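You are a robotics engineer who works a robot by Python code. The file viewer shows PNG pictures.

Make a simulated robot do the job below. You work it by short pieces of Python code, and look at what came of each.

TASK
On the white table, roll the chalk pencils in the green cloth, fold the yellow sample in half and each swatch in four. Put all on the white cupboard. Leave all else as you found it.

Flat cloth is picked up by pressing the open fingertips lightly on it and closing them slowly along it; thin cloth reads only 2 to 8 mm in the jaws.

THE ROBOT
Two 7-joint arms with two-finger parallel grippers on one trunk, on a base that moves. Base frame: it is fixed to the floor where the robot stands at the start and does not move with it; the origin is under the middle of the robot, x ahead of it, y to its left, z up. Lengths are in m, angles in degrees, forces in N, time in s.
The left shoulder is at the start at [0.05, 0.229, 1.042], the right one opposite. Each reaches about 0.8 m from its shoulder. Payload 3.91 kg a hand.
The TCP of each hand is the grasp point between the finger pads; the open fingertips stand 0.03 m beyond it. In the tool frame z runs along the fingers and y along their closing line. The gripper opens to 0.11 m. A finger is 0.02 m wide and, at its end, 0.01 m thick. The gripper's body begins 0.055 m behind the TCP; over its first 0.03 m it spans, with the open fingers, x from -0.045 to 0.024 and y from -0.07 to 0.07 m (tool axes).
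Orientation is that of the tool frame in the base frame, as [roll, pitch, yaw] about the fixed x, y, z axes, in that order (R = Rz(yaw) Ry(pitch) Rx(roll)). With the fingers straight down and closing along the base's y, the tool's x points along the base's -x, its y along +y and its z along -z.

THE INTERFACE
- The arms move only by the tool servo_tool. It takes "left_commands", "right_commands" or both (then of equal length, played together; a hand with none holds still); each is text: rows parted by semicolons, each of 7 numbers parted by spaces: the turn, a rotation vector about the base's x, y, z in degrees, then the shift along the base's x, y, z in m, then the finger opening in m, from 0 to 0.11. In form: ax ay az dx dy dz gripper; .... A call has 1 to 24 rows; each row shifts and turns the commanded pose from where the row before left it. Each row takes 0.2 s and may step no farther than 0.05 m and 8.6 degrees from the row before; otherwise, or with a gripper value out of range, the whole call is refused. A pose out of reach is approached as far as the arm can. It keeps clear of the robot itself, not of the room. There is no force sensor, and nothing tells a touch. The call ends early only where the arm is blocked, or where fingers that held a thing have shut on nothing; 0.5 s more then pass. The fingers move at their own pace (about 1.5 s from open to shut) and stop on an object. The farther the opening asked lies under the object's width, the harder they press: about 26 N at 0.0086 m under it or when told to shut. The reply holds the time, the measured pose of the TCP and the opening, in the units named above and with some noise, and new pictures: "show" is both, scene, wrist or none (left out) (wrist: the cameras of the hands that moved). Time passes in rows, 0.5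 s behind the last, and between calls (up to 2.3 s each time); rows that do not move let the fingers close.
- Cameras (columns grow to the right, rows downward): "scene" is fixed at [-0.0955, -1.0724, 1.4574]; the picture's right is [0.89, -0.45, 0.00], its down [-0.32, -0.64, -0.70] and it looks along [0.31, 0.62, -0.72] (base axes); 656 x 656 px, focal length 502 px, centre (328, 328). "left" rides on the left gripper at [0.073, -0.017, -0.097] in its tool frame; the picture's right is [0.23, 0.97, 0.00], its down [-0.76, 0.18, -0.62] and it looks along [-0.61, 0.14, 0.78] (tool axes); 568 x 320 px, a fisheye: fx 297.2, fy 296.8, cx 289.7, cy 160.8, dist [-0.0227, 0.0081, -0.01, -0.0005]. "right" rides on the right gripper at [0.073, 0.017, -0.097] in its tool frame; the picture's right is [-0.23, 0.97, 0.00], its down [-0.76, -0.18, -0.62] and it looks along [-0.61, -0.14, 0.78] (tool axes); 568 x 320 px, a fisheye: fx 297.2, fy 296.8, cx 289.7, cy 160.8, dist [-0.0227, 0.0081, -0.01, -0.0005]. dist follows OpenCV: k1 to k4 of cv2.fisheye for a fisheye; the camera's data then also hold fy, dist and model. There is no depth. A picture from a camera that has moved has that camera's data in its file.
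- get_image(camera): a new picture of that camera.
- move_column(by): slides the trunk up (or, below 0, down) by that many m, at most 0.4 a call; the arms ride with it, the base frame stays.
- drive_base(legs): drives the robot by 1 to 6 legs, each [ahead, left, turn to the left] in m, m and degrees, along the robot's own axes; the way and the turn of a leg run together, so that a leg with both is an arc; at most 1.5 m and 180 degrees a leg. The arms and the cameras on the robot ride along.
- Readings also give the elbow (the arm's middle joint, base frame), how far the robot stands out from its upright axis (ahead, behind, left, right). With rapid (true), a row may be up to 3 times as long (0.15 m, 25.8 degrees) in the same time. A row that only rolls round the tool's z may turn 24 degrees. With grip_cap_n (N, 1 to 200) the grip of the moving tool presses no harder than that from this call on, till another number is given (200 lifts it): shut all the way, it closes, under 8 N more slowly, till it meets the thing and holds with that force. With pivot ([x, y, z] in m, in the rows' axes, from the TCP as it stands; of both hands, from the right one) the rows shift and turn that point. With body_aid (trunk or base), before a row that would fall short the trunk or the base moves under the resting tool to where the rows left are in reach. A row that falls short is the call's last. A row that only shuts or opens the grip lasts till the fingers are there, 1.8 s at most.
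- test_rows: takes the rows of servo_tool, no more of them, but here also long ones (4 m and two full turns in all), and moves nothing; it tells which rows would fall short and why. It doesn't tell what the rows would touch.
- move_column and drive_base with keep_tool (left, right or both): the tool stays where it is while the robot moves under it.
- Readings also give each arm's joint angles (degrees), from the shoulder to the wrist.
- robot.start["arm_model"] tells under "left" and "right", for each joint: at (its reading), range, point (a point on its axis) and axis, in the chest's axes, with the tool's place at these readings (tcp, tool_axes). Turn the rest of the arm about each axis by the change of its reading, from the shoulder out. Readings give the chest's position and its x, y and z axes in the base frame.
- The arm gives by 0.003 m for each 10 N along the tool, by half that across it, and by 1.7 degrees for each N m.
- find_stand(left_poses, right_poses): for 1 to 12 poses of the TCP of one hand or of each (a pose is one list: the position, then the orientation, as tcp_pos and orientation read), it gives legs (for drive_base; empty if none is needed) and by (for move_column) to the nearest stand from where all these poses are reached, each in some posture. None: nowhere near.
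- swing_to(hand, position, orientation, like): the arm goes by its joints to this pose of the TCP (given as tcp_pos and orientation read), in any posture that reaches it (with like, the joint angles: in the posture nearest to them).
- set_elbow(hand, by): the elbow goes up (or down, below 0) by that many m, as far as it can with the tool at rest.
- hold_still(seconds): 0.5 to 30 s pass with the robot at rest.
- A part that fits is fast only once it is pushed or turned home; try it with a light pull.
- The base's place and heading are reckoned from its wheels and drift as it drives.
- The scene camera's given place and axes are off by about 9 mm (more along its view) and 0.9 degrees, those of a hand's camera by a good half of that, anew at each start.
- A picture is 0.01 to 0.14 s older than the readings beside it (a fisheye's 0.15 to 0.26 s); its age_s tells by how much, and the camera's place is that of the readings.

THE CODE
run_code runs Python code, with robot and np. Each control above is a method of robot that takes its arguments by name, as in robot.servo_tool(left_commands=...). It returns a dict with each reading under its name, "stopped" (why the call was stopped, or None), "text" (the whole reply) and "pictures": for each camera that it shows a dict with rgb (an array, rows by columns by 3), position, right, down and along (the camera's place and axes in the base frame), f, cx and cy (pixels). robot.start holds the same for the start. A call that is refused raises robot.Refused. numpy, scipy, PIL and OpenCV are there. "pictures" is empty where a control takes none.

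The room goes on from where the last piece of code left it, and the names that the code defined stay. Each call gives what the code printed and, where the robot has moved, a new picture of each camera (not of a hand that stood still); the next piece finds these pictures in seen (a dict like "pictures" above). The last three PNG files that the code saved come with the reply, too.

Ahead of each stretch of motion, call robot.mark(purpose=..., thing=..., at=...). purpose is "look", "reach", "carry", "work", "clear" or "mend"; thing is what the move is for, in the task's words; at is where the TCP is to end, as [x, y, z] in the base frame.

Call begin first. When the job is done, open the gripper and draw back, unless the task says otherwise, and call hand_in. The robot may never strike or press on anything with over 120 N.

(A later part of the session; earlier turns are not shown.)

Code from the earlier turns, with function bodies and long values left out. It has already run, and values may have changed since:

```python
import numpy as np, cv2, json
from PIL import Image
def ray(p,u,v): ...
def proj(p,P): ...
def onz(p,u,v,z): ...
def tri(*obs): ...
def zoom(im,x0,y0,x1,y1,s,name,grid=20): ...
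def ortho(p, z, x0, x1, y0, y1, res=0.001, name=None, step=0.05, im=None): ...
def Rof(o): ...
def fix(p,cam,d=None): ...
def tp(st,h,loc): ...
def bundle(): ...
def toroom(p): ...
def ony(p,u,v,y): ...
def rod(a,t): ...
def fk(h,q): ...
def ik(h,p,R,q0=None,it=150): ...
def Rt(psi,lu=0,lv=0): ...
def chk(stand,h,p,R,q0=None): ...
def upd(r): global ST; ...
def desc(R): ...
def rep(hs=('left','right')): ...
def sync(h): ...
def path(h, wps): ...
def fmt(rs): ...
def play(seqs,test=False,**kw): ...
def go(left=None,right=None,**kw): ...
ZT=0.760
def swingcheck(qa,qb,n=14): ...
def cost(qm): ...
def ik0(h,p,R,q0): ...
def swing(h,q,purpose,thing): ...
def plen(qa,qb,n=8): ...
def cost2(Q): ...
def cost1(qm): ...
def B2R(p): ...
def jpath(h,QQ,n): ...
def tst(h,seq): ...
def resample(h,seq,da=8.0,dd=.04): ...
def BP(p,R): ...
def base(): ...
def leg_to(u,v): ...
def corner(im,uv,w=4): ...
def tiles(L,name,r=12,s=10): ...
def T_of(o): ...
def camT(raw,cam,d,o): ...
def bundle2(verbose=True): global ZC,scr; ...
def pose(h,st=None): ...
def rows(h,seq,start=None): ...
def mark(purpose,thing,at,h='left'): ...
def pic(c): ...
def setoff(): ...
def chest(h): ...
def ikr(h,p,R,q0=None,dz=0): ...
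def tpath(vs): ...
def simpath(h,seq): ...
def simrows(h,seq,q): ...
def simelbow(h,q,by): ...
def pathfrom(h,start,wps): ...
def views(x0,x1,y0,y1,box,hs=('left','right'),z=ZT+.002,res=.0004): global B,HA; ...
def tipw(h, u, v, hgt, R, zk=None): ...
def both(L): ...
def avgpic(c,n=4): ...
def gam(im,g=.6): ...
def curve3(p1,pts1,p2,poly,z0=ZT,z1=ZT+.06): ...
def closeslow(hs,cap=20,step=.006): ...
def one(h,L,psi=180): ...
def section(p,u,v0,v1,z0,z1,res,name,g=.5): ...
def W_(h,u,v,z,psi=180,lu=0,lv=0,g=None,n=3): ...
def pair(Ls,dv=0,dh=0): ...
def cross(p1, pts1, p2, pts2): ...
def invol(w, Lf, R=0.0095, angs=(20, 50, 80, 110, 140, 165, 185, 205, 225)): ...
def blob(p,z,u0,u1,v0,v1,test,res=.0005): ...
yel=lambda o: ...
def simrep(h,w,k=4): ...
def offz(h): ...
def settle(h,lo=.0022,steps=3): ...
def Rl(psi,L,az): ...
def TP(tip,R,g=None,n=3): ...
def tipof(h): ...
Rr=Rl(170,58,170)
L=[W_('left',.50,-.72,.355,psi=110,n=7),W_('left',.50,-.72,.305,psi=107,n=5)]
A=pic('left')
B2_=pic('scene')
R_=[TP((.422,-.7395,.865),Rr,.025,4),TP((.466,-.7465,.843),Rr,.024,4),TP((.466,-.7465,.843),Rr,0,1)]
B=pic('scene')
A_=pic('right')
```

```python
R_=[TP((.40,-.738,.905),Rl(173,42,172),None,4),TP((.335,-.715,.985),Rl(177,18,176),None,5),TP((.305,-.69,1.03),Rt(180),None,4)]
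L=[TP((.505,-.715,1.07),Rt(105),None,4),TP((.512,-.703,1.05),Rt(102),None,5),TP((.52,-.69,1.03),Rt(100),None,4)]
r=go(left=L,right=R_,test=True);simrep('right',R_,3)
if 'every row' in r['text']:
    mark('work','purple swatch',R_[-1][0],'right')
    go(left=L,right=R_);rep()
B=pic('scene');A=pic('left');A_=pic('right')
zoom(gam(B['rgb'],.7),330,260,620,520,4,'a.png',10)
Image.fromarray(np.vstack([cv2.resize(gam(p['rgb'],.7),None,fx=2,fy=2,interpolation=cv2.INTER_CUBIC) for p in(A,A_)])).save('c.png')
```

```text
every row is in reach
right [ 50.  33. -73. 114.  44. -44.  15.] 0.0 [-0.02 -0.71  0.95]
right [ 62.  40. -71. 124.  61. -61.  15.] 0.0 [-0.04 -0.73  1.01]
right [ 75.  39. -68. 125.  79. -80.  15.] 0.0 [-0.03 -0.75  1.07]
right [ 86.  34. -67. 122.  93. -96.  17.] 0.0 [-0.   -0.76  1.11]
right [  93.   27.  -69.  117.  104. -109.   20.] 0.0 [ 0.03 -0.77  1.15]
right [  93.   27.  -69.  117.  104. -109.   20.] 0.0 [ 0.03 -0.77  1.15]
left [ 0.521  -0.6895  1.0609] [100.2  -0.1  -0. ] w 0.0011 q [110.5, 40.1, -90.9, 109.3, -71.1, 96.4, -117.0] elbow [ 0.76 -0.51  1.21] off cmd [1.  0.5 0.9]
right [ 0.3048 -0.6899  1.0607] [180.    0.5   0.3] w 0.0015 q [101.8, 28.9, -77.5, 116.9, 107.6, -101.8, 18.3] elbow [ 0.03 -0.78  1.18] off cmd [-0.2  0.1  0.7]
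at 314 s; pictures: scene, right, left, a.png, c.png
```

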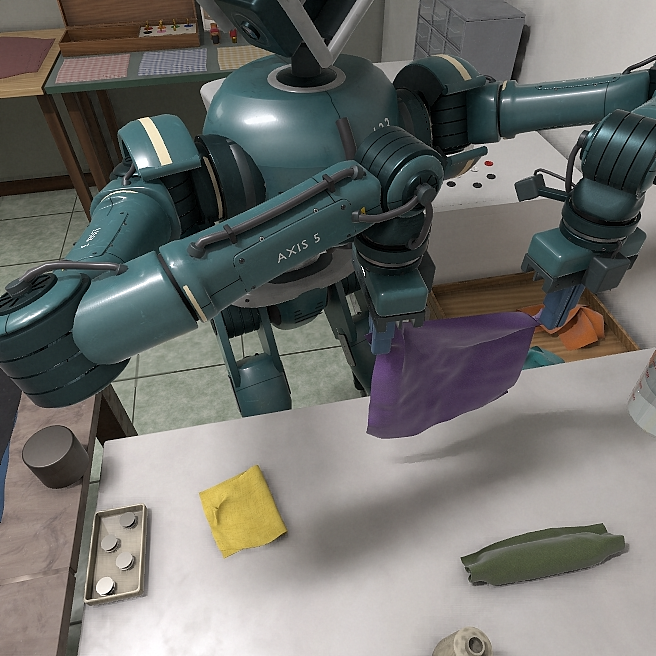

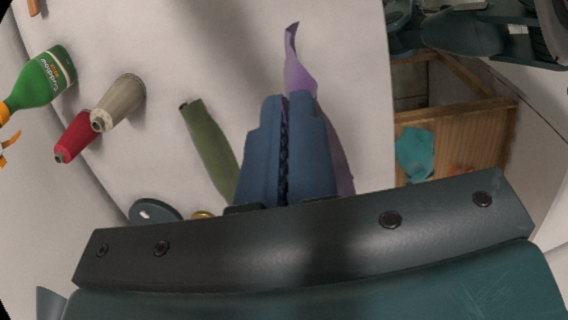

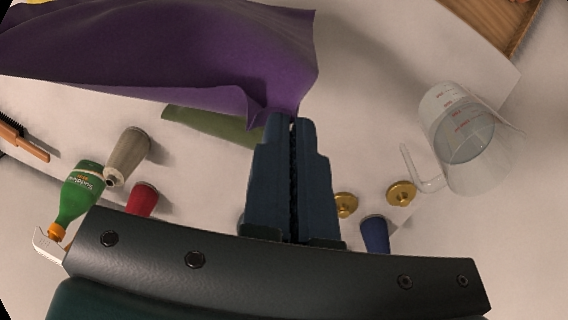

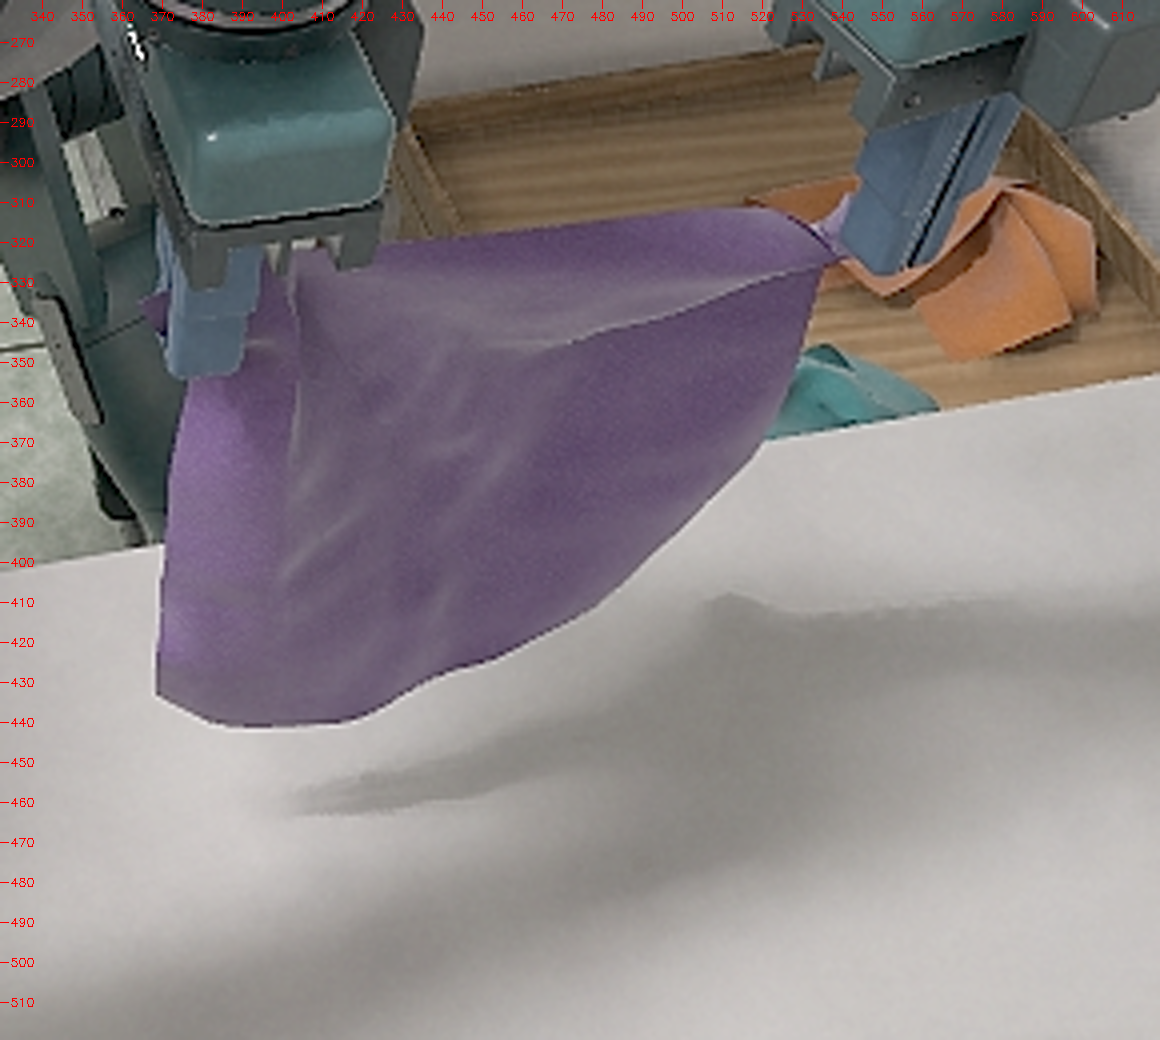

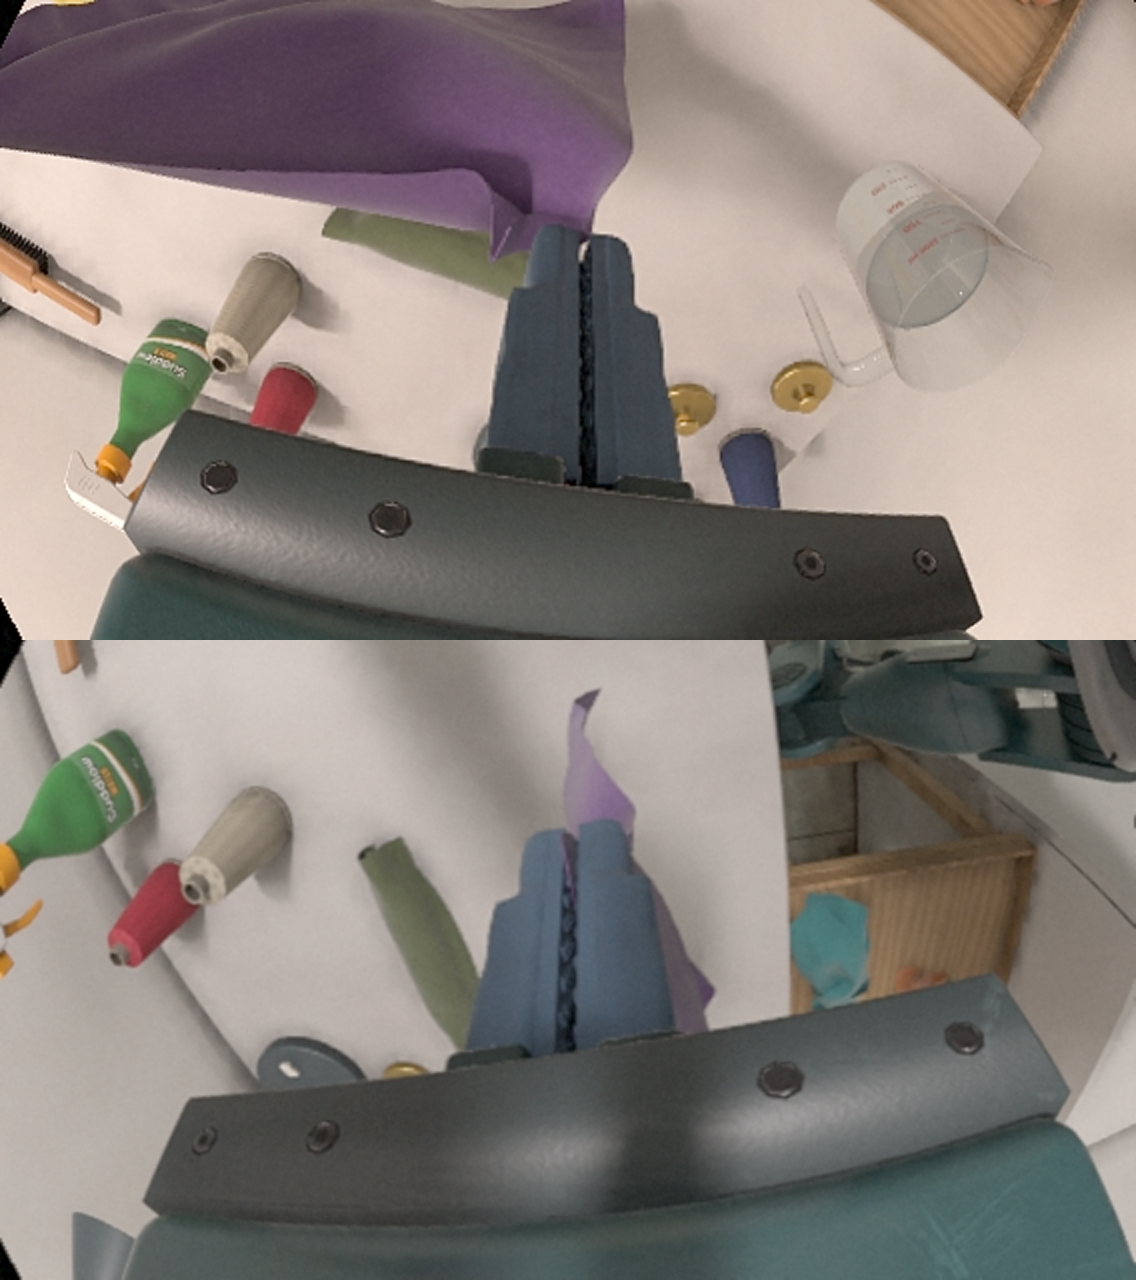

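```python
B=pic('scene');A=pic('left');A_=pic('right')
zoom(gam(B['rgb'],.7),330,260,620,520,4,'a.png',10)
Image.fromarray(np.vstack([cv2.resize(gam(p['rgb'],.7),None,fx=2,fy=2,interpolation=cv2.INTER_CUBIC) for p in(A,A_)])).save('c.png')
print(tri((B,368,435),(A_,299,23)),tri((B,507,392),(A,314,9)),tipof('left'),tipof('right'))
```

```text
(array([ 0.307 , -0.6823,  0.8262]), [0.0004820416970612098, 0.0004820416970612356]) (array([ 0.5342, -0.6522,  0.8312]), [0.0023769437434580506, 0.002376943743458413]) [ 0.5211 -0.6895  1.0309] [ 0.3045 -0.6901  1.0307]
at 316 s; pictures: a.png, c.png
```

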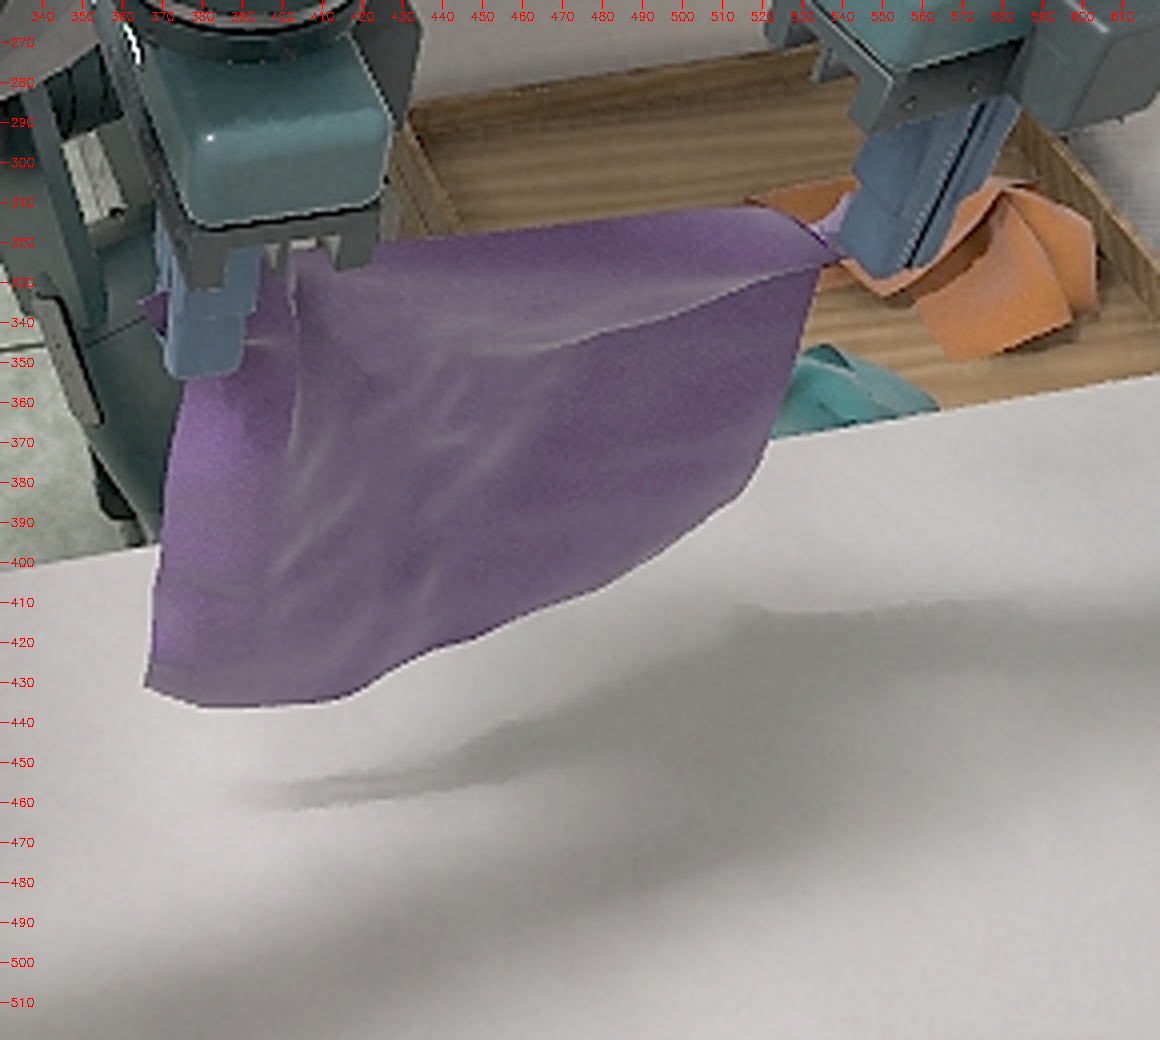

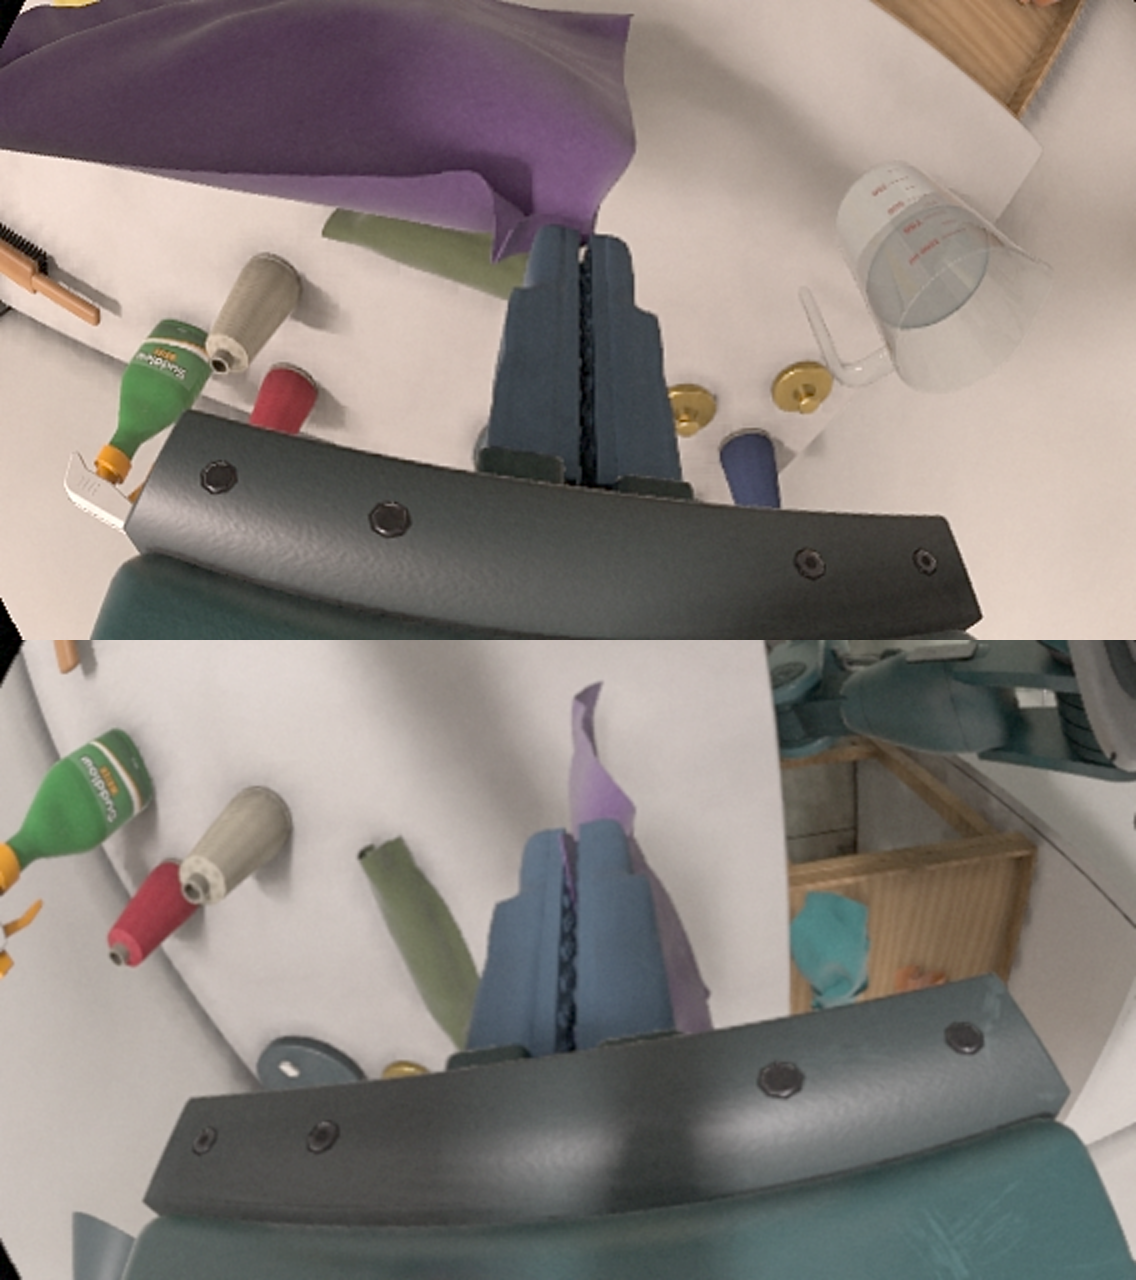

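```python
S_=[(-.625,.235,0,4),(-.632,.203,-3,2),(-.68,.165,-10,3),(-.745,.10,-18,4),(-.795,.045,-24,3),(-.815,.016,-26,3)]
L=[W_('left',.524,v,z,psi=100,lv=lv,n=n) for v,z,lv,n in S_];R_=[W_('right',.303,v,z+.002,lv=lv,n=n) for v,z,lv,n in S_]
r=go(left=L,right=R_,test=True);simrep('right',R_,3);simrep('left',L,3)
if 'every row' in r['text']:
    mark('work','purple swatch',R_[-1][0],'right')
    go(left=L,right=R_);rep()
B=avgpic('scene',2);A=avgpic('left',2);A_=avgpic('right',2)
ortho(B,ZT+.003,.24,.64,-.88,-.56,.0004,'a.png',.02,im=gam(B['rgb'],.7))
Image.fromarray(np.vstack([cv2.resize(gam(p['rgb'],.7),None,fx=2,fy=2,interpolation=cv2.INTER_CUBIC) for p in(A,A_)])).save('c.png')
```

```text
every row is in reach
right [ 101.   29.  -77.  119.  108. -101.   20.] 0.0 [ 0.02 -0.76  1.18]
right [100.  26. -79. 128. 107. -96.  32.] 0.0 [ 0.04 -0.77  1.18]
right [ 93.  29. -84. 126. 102. -93.  25.] 0.0 [ 0.02 -0.77  1.14]
right [ 87.  33. -86. 114. 100. -91.   9.] 0.0 [ 0.   -0.77  1.11]
right [ 81.  32. -88.  99. 100. -90.  -6.] 0.0 [ 0.01 -0.76  1.08]
right [ 76.  27. -90.  78. 101. -90. -22.] 0.0 [ 0.03 -0.76  1.05]
right [ 73.  23. -90.  67. 101. -90. -30.] 0.0 [ 0.05 -0.76  1.04]
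right [ 73.  23. -90.  67. 101. -90. -30.] 0.0 [ 0.05 -0.76  1.04]
left [ 110.   41.  -91.  112.  -71.   96. -116.] 0.0 [ 0.75 -0.49  1.21]
left [ 109.   49.  -92.  126.  -72.   93. -110.] 0.0 [ 0.77 -0.46  1.2 ]
left [ 104.   45.  -96.  120.  -76.   91. -113.] 0.0 [ 0.76 -0.48  1.18]
left [  98.   35.  -99.  102.  -76.   92. -122.] 0.0 [ 0.73 -0.53  1.16]
left [  91.   24. -102.   81.  -76.   93. -132.] 0.0 [ 0.69 -0.57  1.13]
left [  84.    9. -104.   49.  -76.   97. -148.] 0.0 [ 0.62 -0.61  1.09]
left [  79.   -3. -105.   25.  -77.   99. -160.] 0.0 [ 0.56 -0.62  1.06]
left [  79.   -3. -105.   25.  -77.   99. -160.] 0.0 [ 0.56 -0.62  1.06]
left [ 0.5242 -0.8282  0.8066] [ 99.9   0.1 -26. ] w 0.0011 q [78.6, -2.3, -103.9, 25.6, -77.9, 99.4, -159.4] elbow [ 0.57 -0.63  1.06] off cmd [ 0.2 -0.1  1.4]
right [ 0.3024 -0.8275  0.8041] [-179.8    0.5  -25.7] w 0.0015 q [73.0, 23.1, -89.4, 67.7, 100.2, -91.2, -29.2] elbow [ 0.06 -0.77  1.04] off cmd [-0.6  0.7  0.7]
at 320 s; pictures: scene, right, left, a.png, c.png
```

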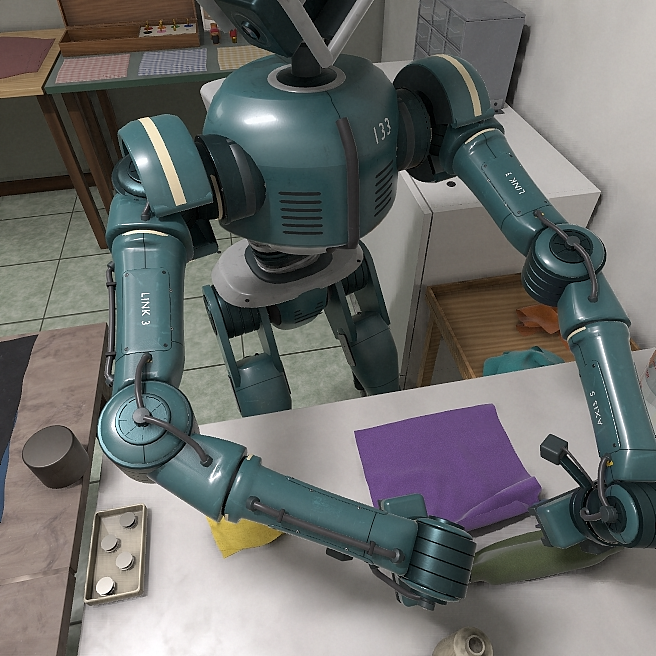

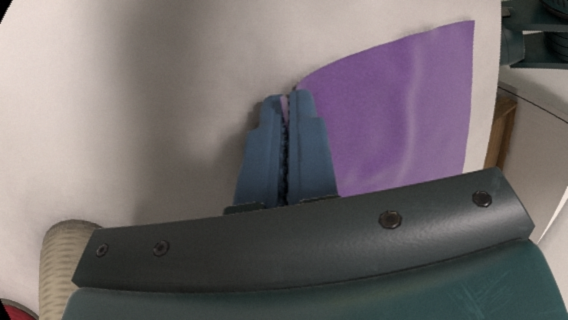

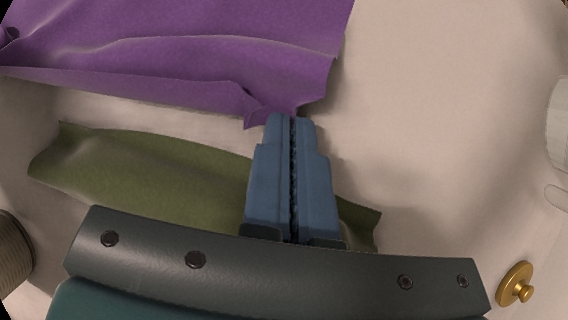

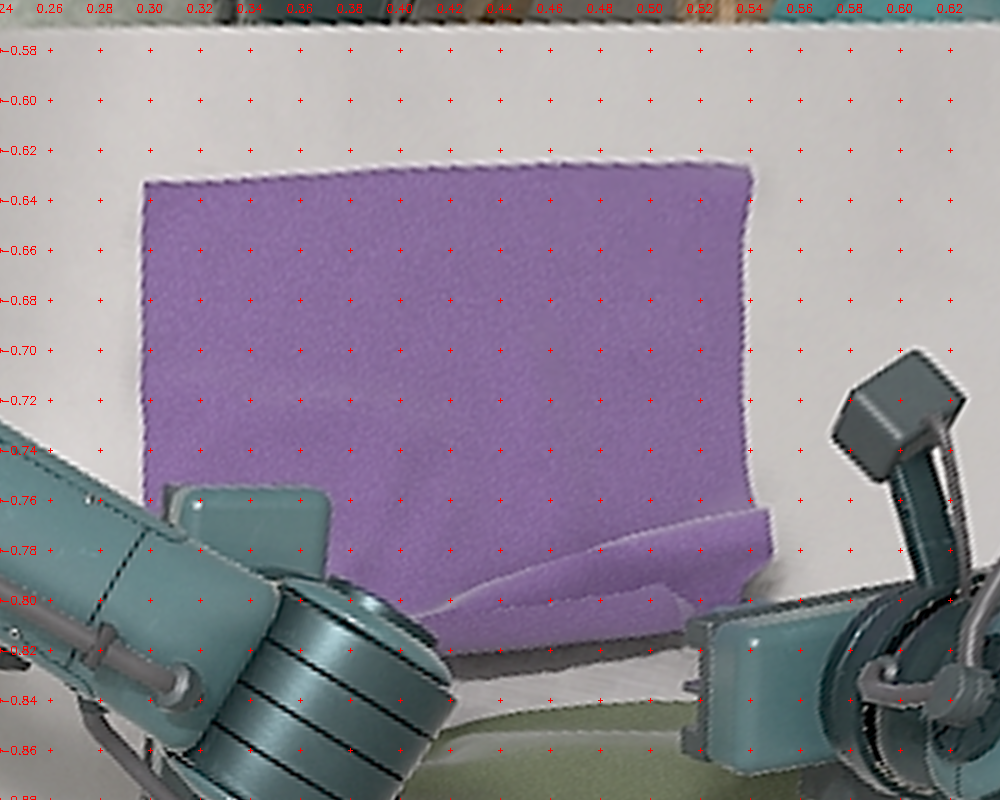

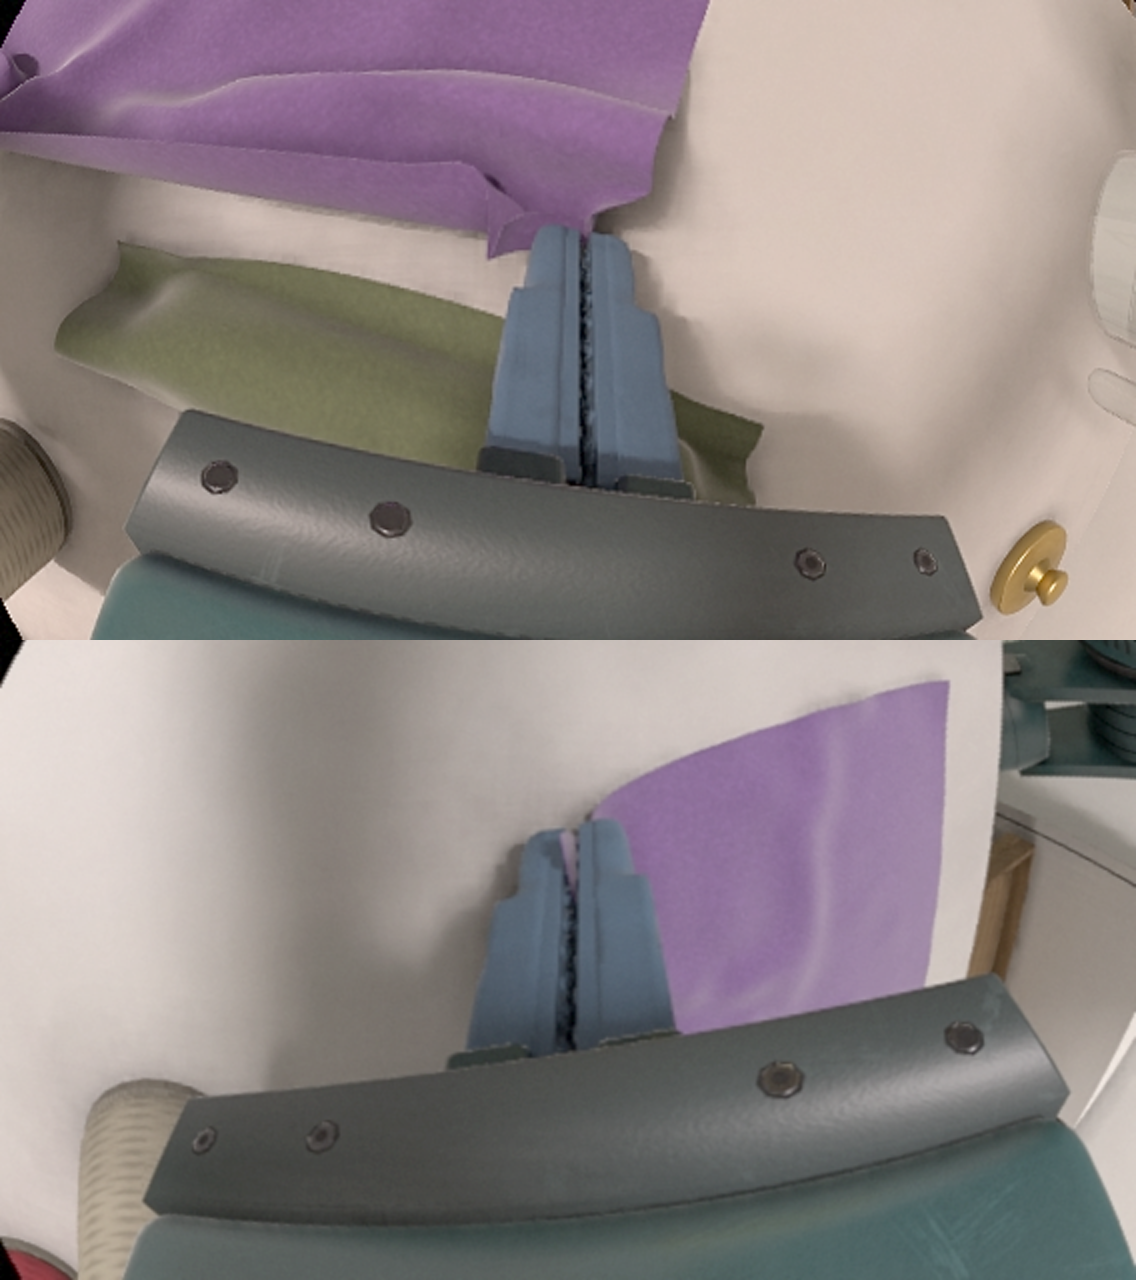

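```python
L=[W_('left',.525,-.815,.014,psi=100,lv=-24,g=.016,n=1),W_('left',.528,-.825,.045,psi=104,lv=-20,g=.018,n=3),W_('left',.53,-.832,.055,psi=140,lv=-8,g=.02,n=5),W_('left',.53,-.835,.05,psi=180,lv=0,g=.022,n=6)]
mark('reach','purple swatch',L[-1][0])
go(left=L);rep()
B=avgpic('scene',2);A=avgpic('left',3)
ortho(A,ZT+.003,.40,.60,-.90,-.70,.0002,'a.png',.01,im=gam(A['rgb'],.7))
zoom(gam(A['rgb'],.7),150,0,470,200,4,'b.png',10)
zoom(gam(B['rgb'],.7),440,440,620,570,6,'c.png',10)
```

```text
left [ 0.5311 -0.8352  0.8433] [-179.9    0.2    0.1] w 0.022 q [89.4, 20.3, -106.7, 71.8, -85.0, 73.5, -56.5] elbow [ 0.69 -0.59  1.11] off cmd [ 1.1 -0.2  1.1]
right [ 0.3024 -0.8276  0.8042] [-179.9    0.5  -25.7] w 0.0015 q [73.0, 23.2, -89.4, 67.8, 100.2, -91.1, -29.1] elbow [ 0.06 -0.77  1.04] off cmd [-0.6  0.5  0.8]
at 324 s; pictures: scene, left, a.png, b.png, c.png
```

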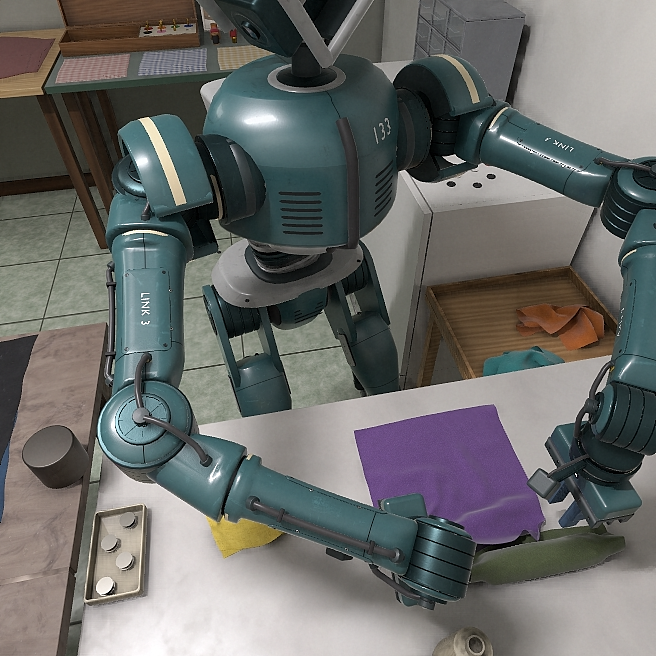

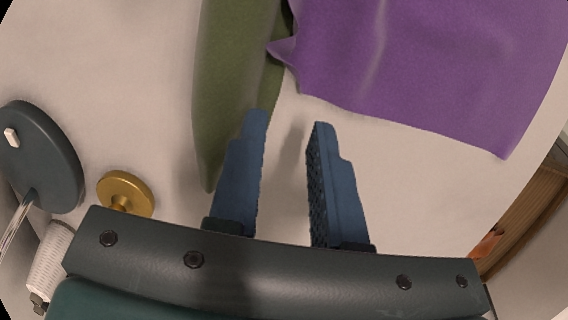

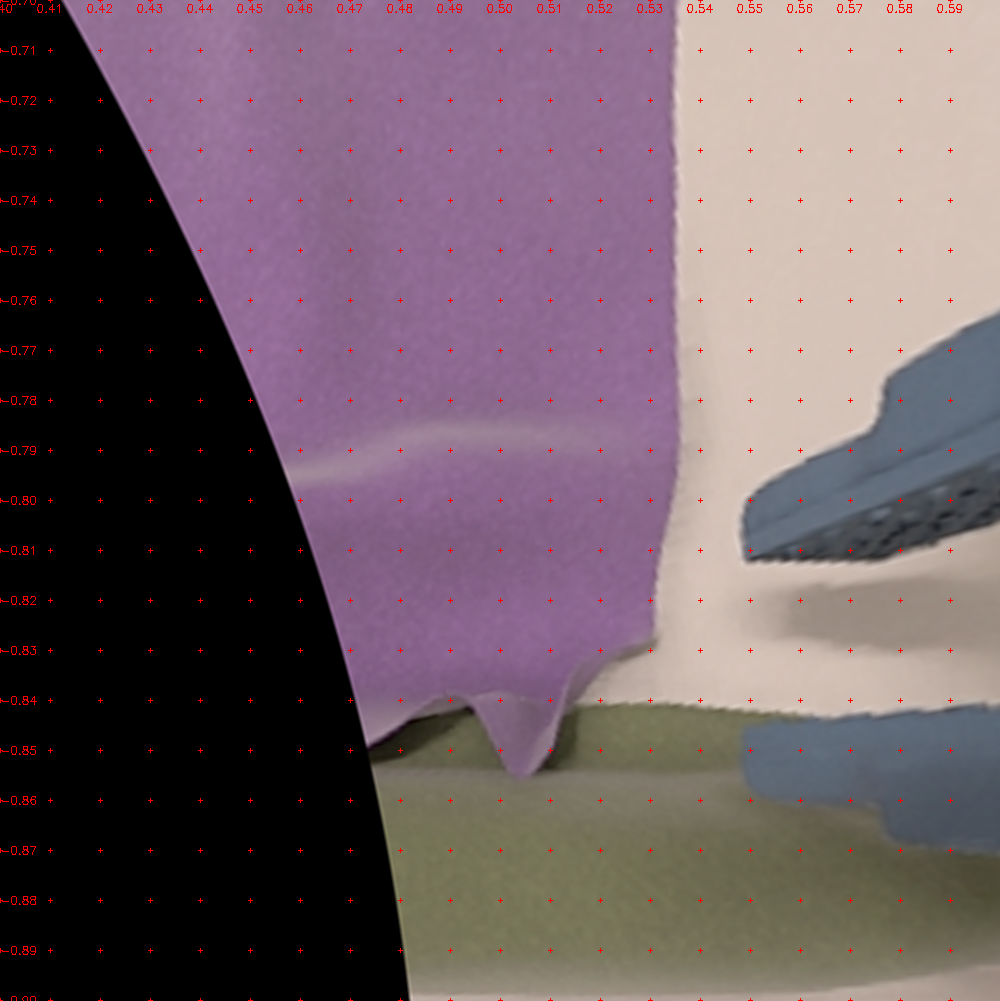

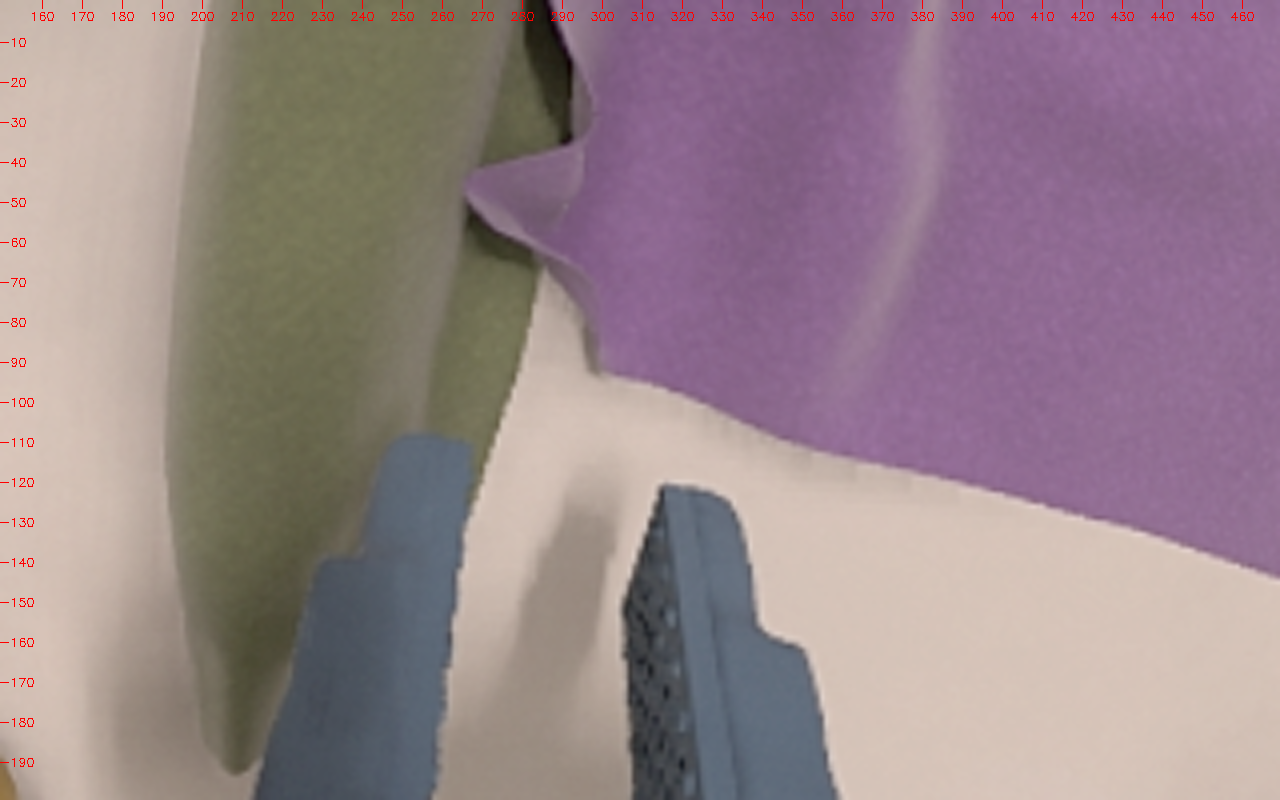

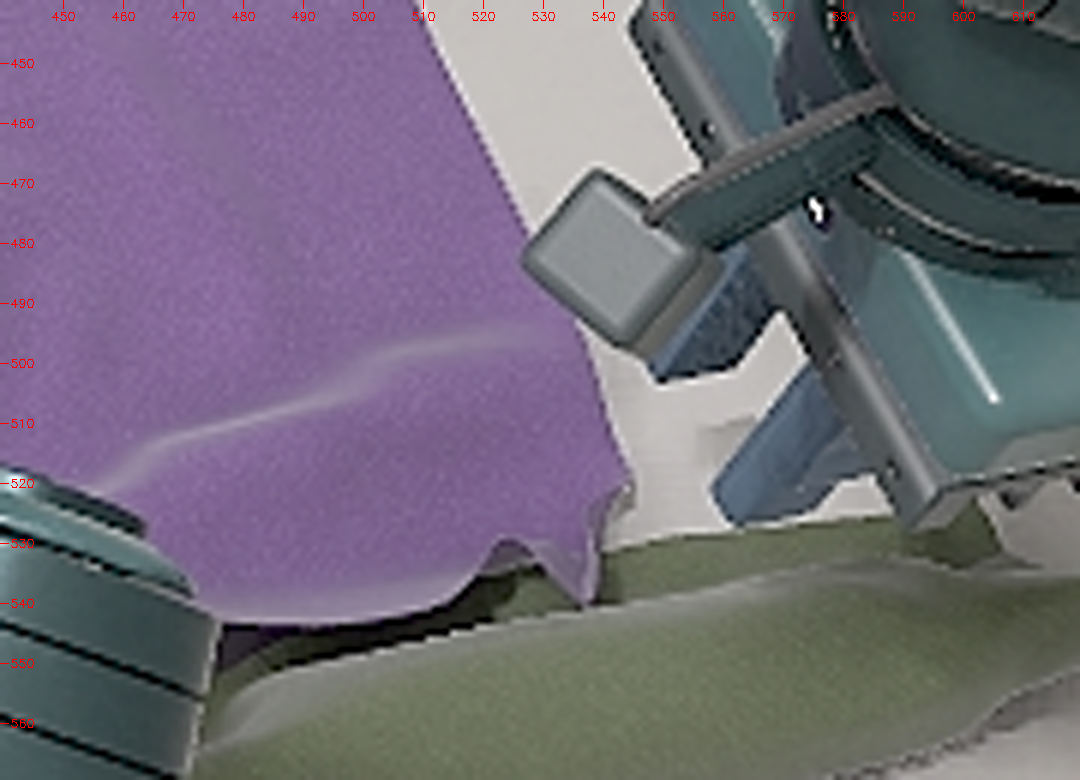

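```python
print('spike',tri((A,266,47),(B,537.3,540.5)))
print('side end',tri((A,299,93),(B,545,520)))
print('notch',tri((A,293,35),(B,525,529.5)))
cross(A,[(272,54),(280,59),(288,67),(295,79)],B,[(537.3,540.5),(539,535),(539.5,529),(542,524),(545,520)])
cross(A,[(272,42),(282,38)],B,[(537.3,540.5),(532,535),(527,531)])
zoom(gam(A['rgb'],.55),250,0,330,110,10,'a.png',10);zoom(gam(B['rgb'],.55),505,505,560,555,18,'b.png',10)
```

```text
spike (array([ 0.5035, -0.8551,  0.7698]), [0.0004226008545606974, 0.0004226008545608228])
side end (array([ 0.5333, -0.8273,  0.7583]), [9.723945422388917e-05, 9.723945422359519e-05])
notch (array([ 0.4896, -0.8417,  0.7807]), [0.0003197158996926425, 0.00031971589969261136])
(272, 54) [ 0.5108 -0.8505  0.7565] 0.0
(280, 59) [ 0.5216 -0.8438  0.7309] 0.0002
(288, 67) [ 0.5342 -0.835   0.7081] 0.0
(295, 79) [ 0.5291 -0.8309  0.7451] 0.0
(272, 42) [ 0.4966 -0.8521  0.7798] 0.0
(282, 38) [ 0.4927 -0.8473  0.7818] 0.0
at 324 s; pictures: a.png, b.png
```

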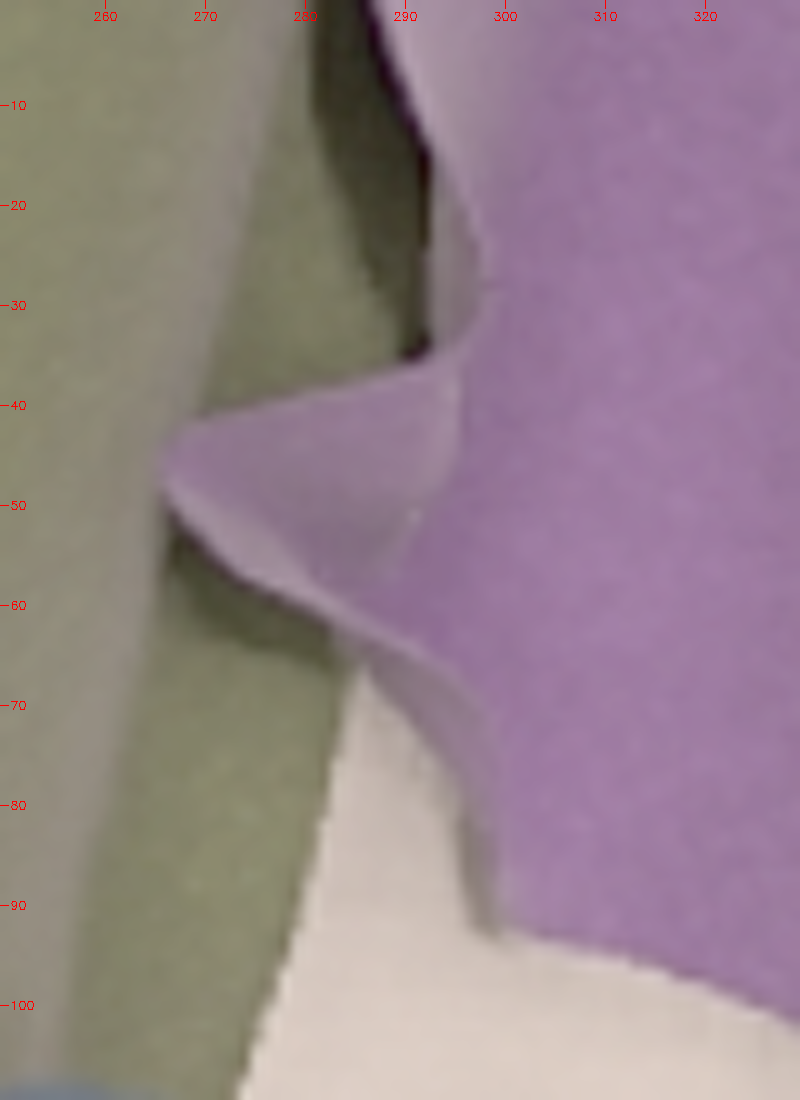

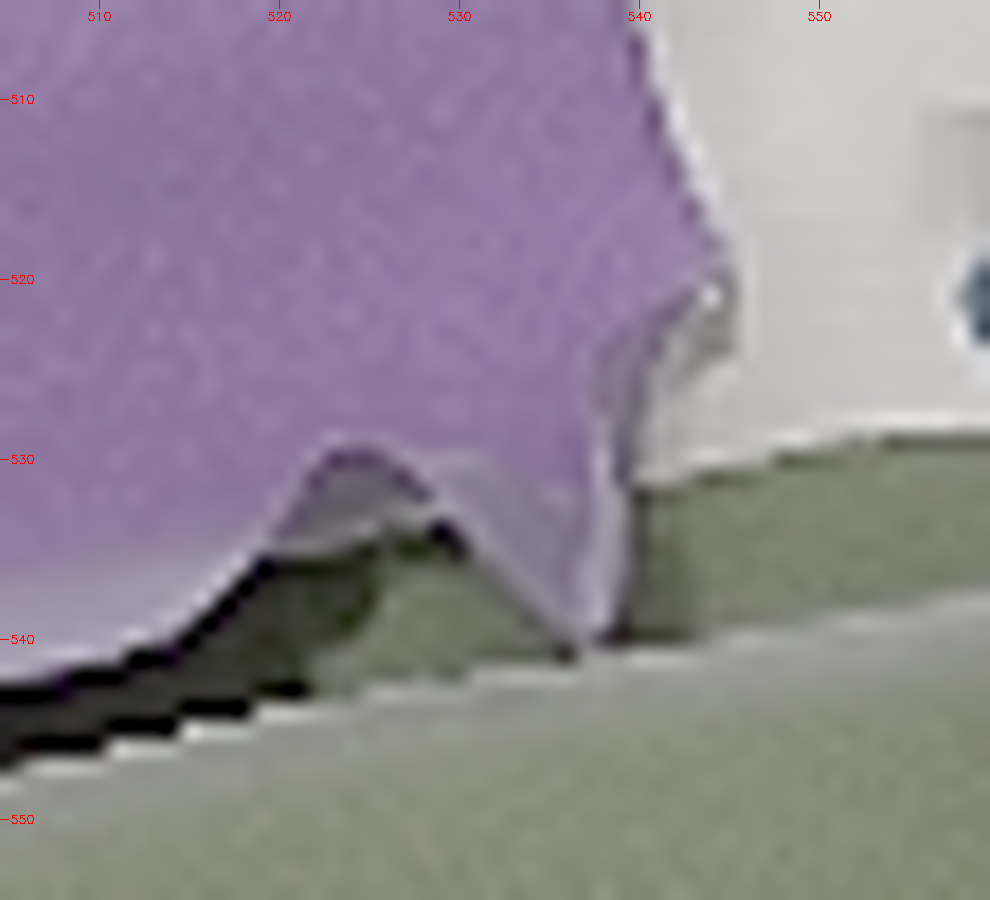

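```python
L=[W_('left',.514,-.808,.018,g=.022,n=3),W_('left',.514,-.806,.0008,n=2),(None,None,None,1),W_('left',.514,-.778,.0008,n=4),W_('left',.514,-.779,.02,g=.026,n=2),W_('left',.513,-.812,.035,g=.028,n=3)]
R_=[(None,None,None,6),W_('right',.303,-.787,.018,lv=-20,n=4)]
mark('work','purple swatch',L[3][0])
go(left=L,right=R_);rep()
B=avgpic('scene',2);A=avgpic('left',3)
ortho(A,ZT+.005,.40,.60,-.88,-.68,.0002,'a.png',.01,im=gam(A['rgb'],.7))
ortho(B,ZT+.003,.24,.64,-.88,-.56,.0004,'b.png',.02,im=gam(B['rgb'],.7))
```

```text
left [ 0.5136 -0.8122  0.8287] [180.    0.2   0.2] w 0.0285 q [89.6, 21.5, -108.9, 78.9, -86.6, 71.0, -50.5] elbow [ 0.69 -0.59  1.11] off cmd [ 0.6 -0.2  1.5]
right [ 0.3025 -0.7968  0.8055] [-179.9    0.4  -20. ] w 0.0015 q [74.2, 27.7, -92.0, 82.3, 96.3, -85.5, -19.2] elbow [ 0.04 -0.77  1.04] off cmd [-0.5  0.4  0.8]
at 327 s; pictures: scene, right, left, a.png, b.png
```

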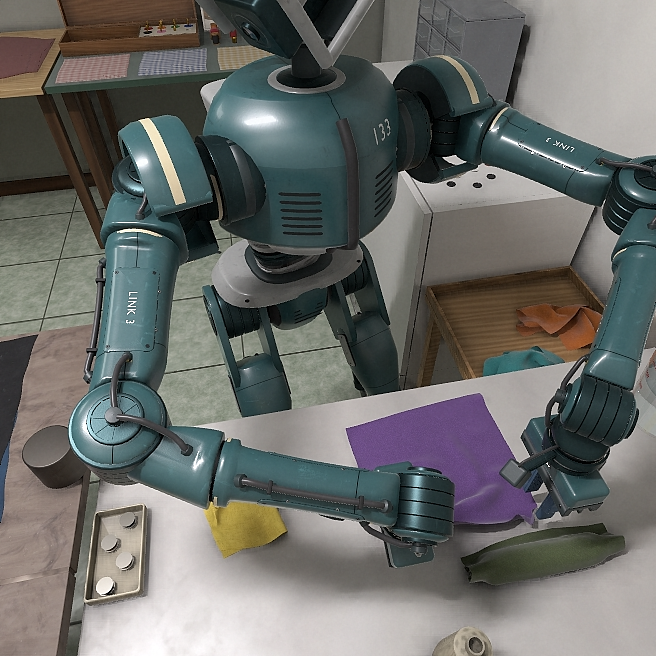

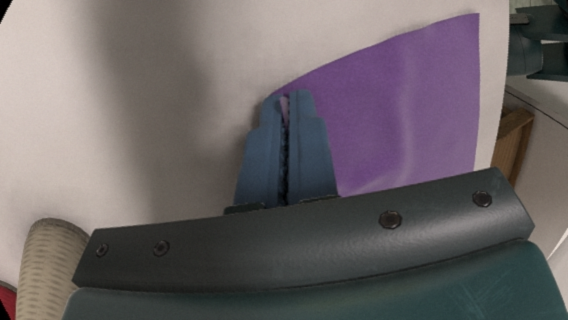

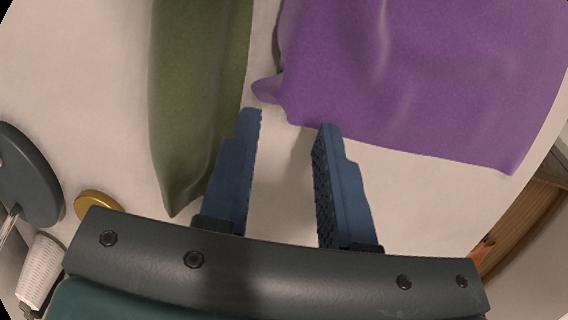

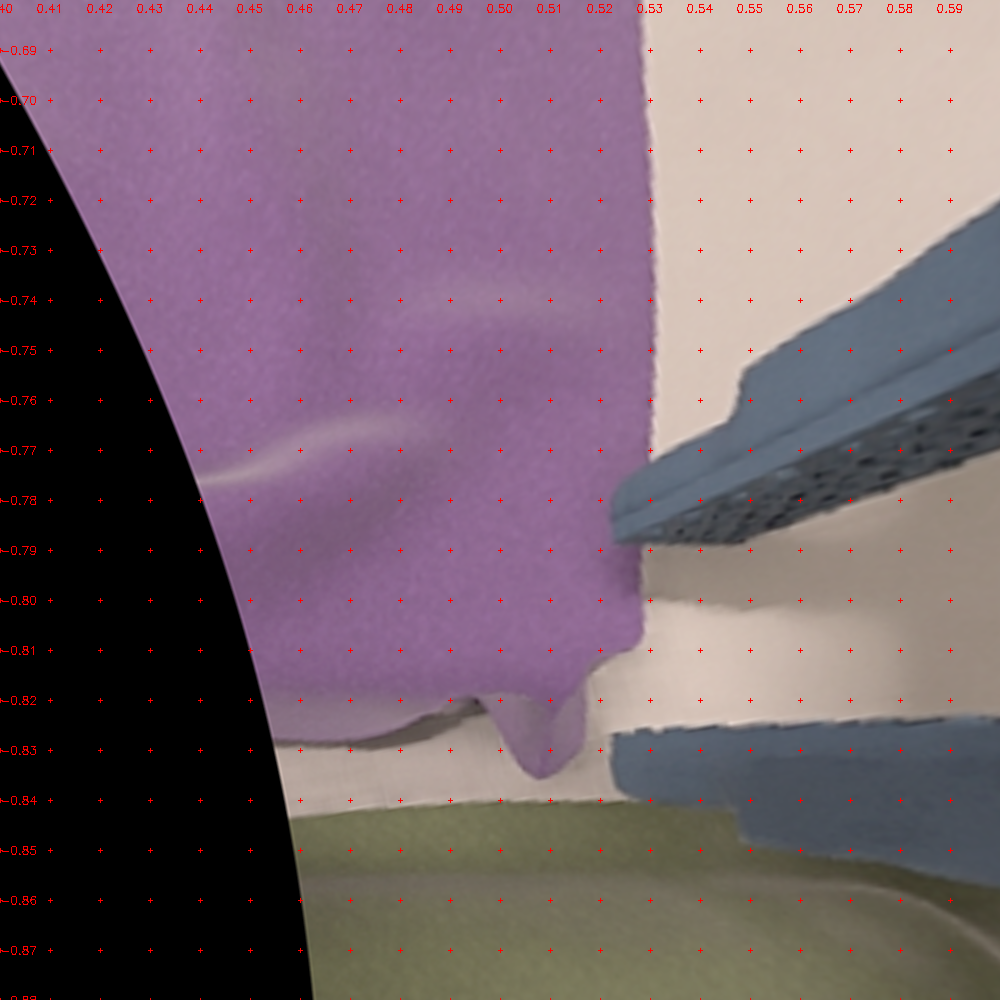

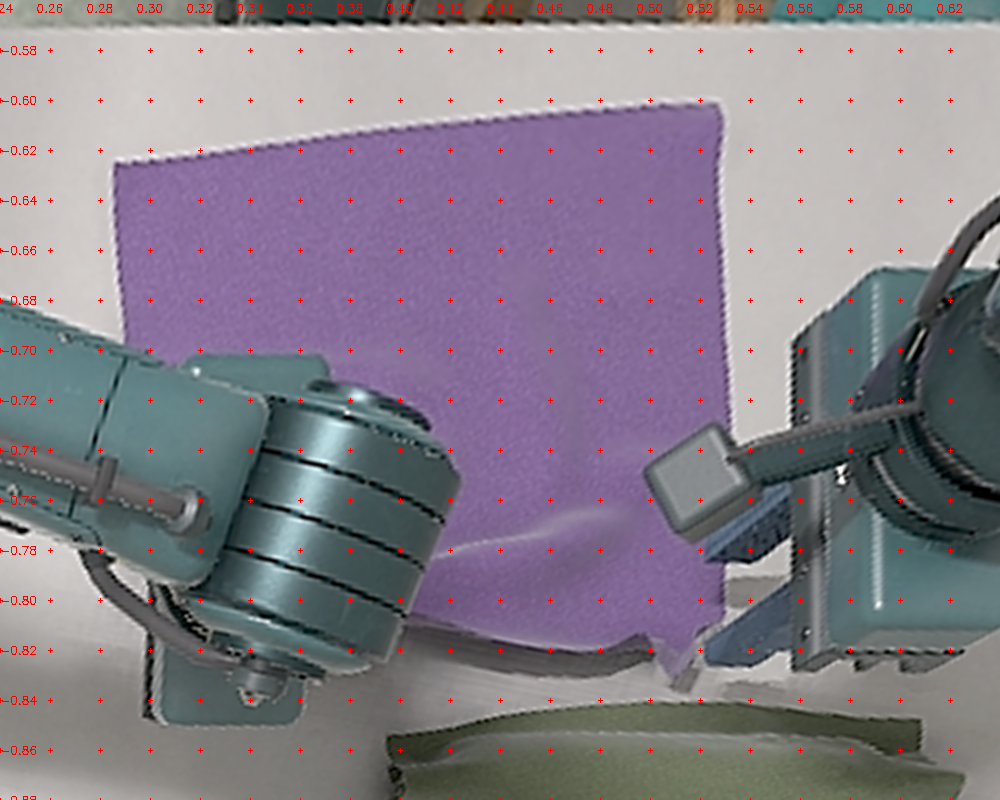

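```python
L=[W_('left',.511,-.8225,.018,g=.03,n=2),W_('left',.511,-.8225,.003,n=2)]
mark('reach','purple swatch',L[-1][0])
go(left=L);rep(('left',));closeslow(['left']);rep(('left',))
A=avgpic('left',3);B=avgpic('scene',2)
zoom(gam(A['rgb'],.6),150,0,470,200,4,'b.png',10)
ortho(B,ZT+.003,.24,.64,-.88,-.56,.0004,'a.png',.02,im=gam(B['rgb'],.7))
```

```text
left [ 0.5117 -0.8226  0.7965] [-179.9    0.2    0.2] w 0.0285 q [85.7, 18.6, -109.5, 73.0, -87.7, 68.6, -52.6] elbow [ 0.68 -0.6   1.09] off cmd [ 0.7 -0.1  1.3]
left [ 0.5117 -0.8227  0.7965] [180.    0.2   0.2] w 0.0072 q [85.7, 18.6, -109.5, 73.0, -87.8, 68.6, -52.6] elbow [ 0.68 -0.6   1.09] off cmd [ 0.7 -0.2  1.3]
at 330 s; pictures: scene, left, b.png, a.png
```

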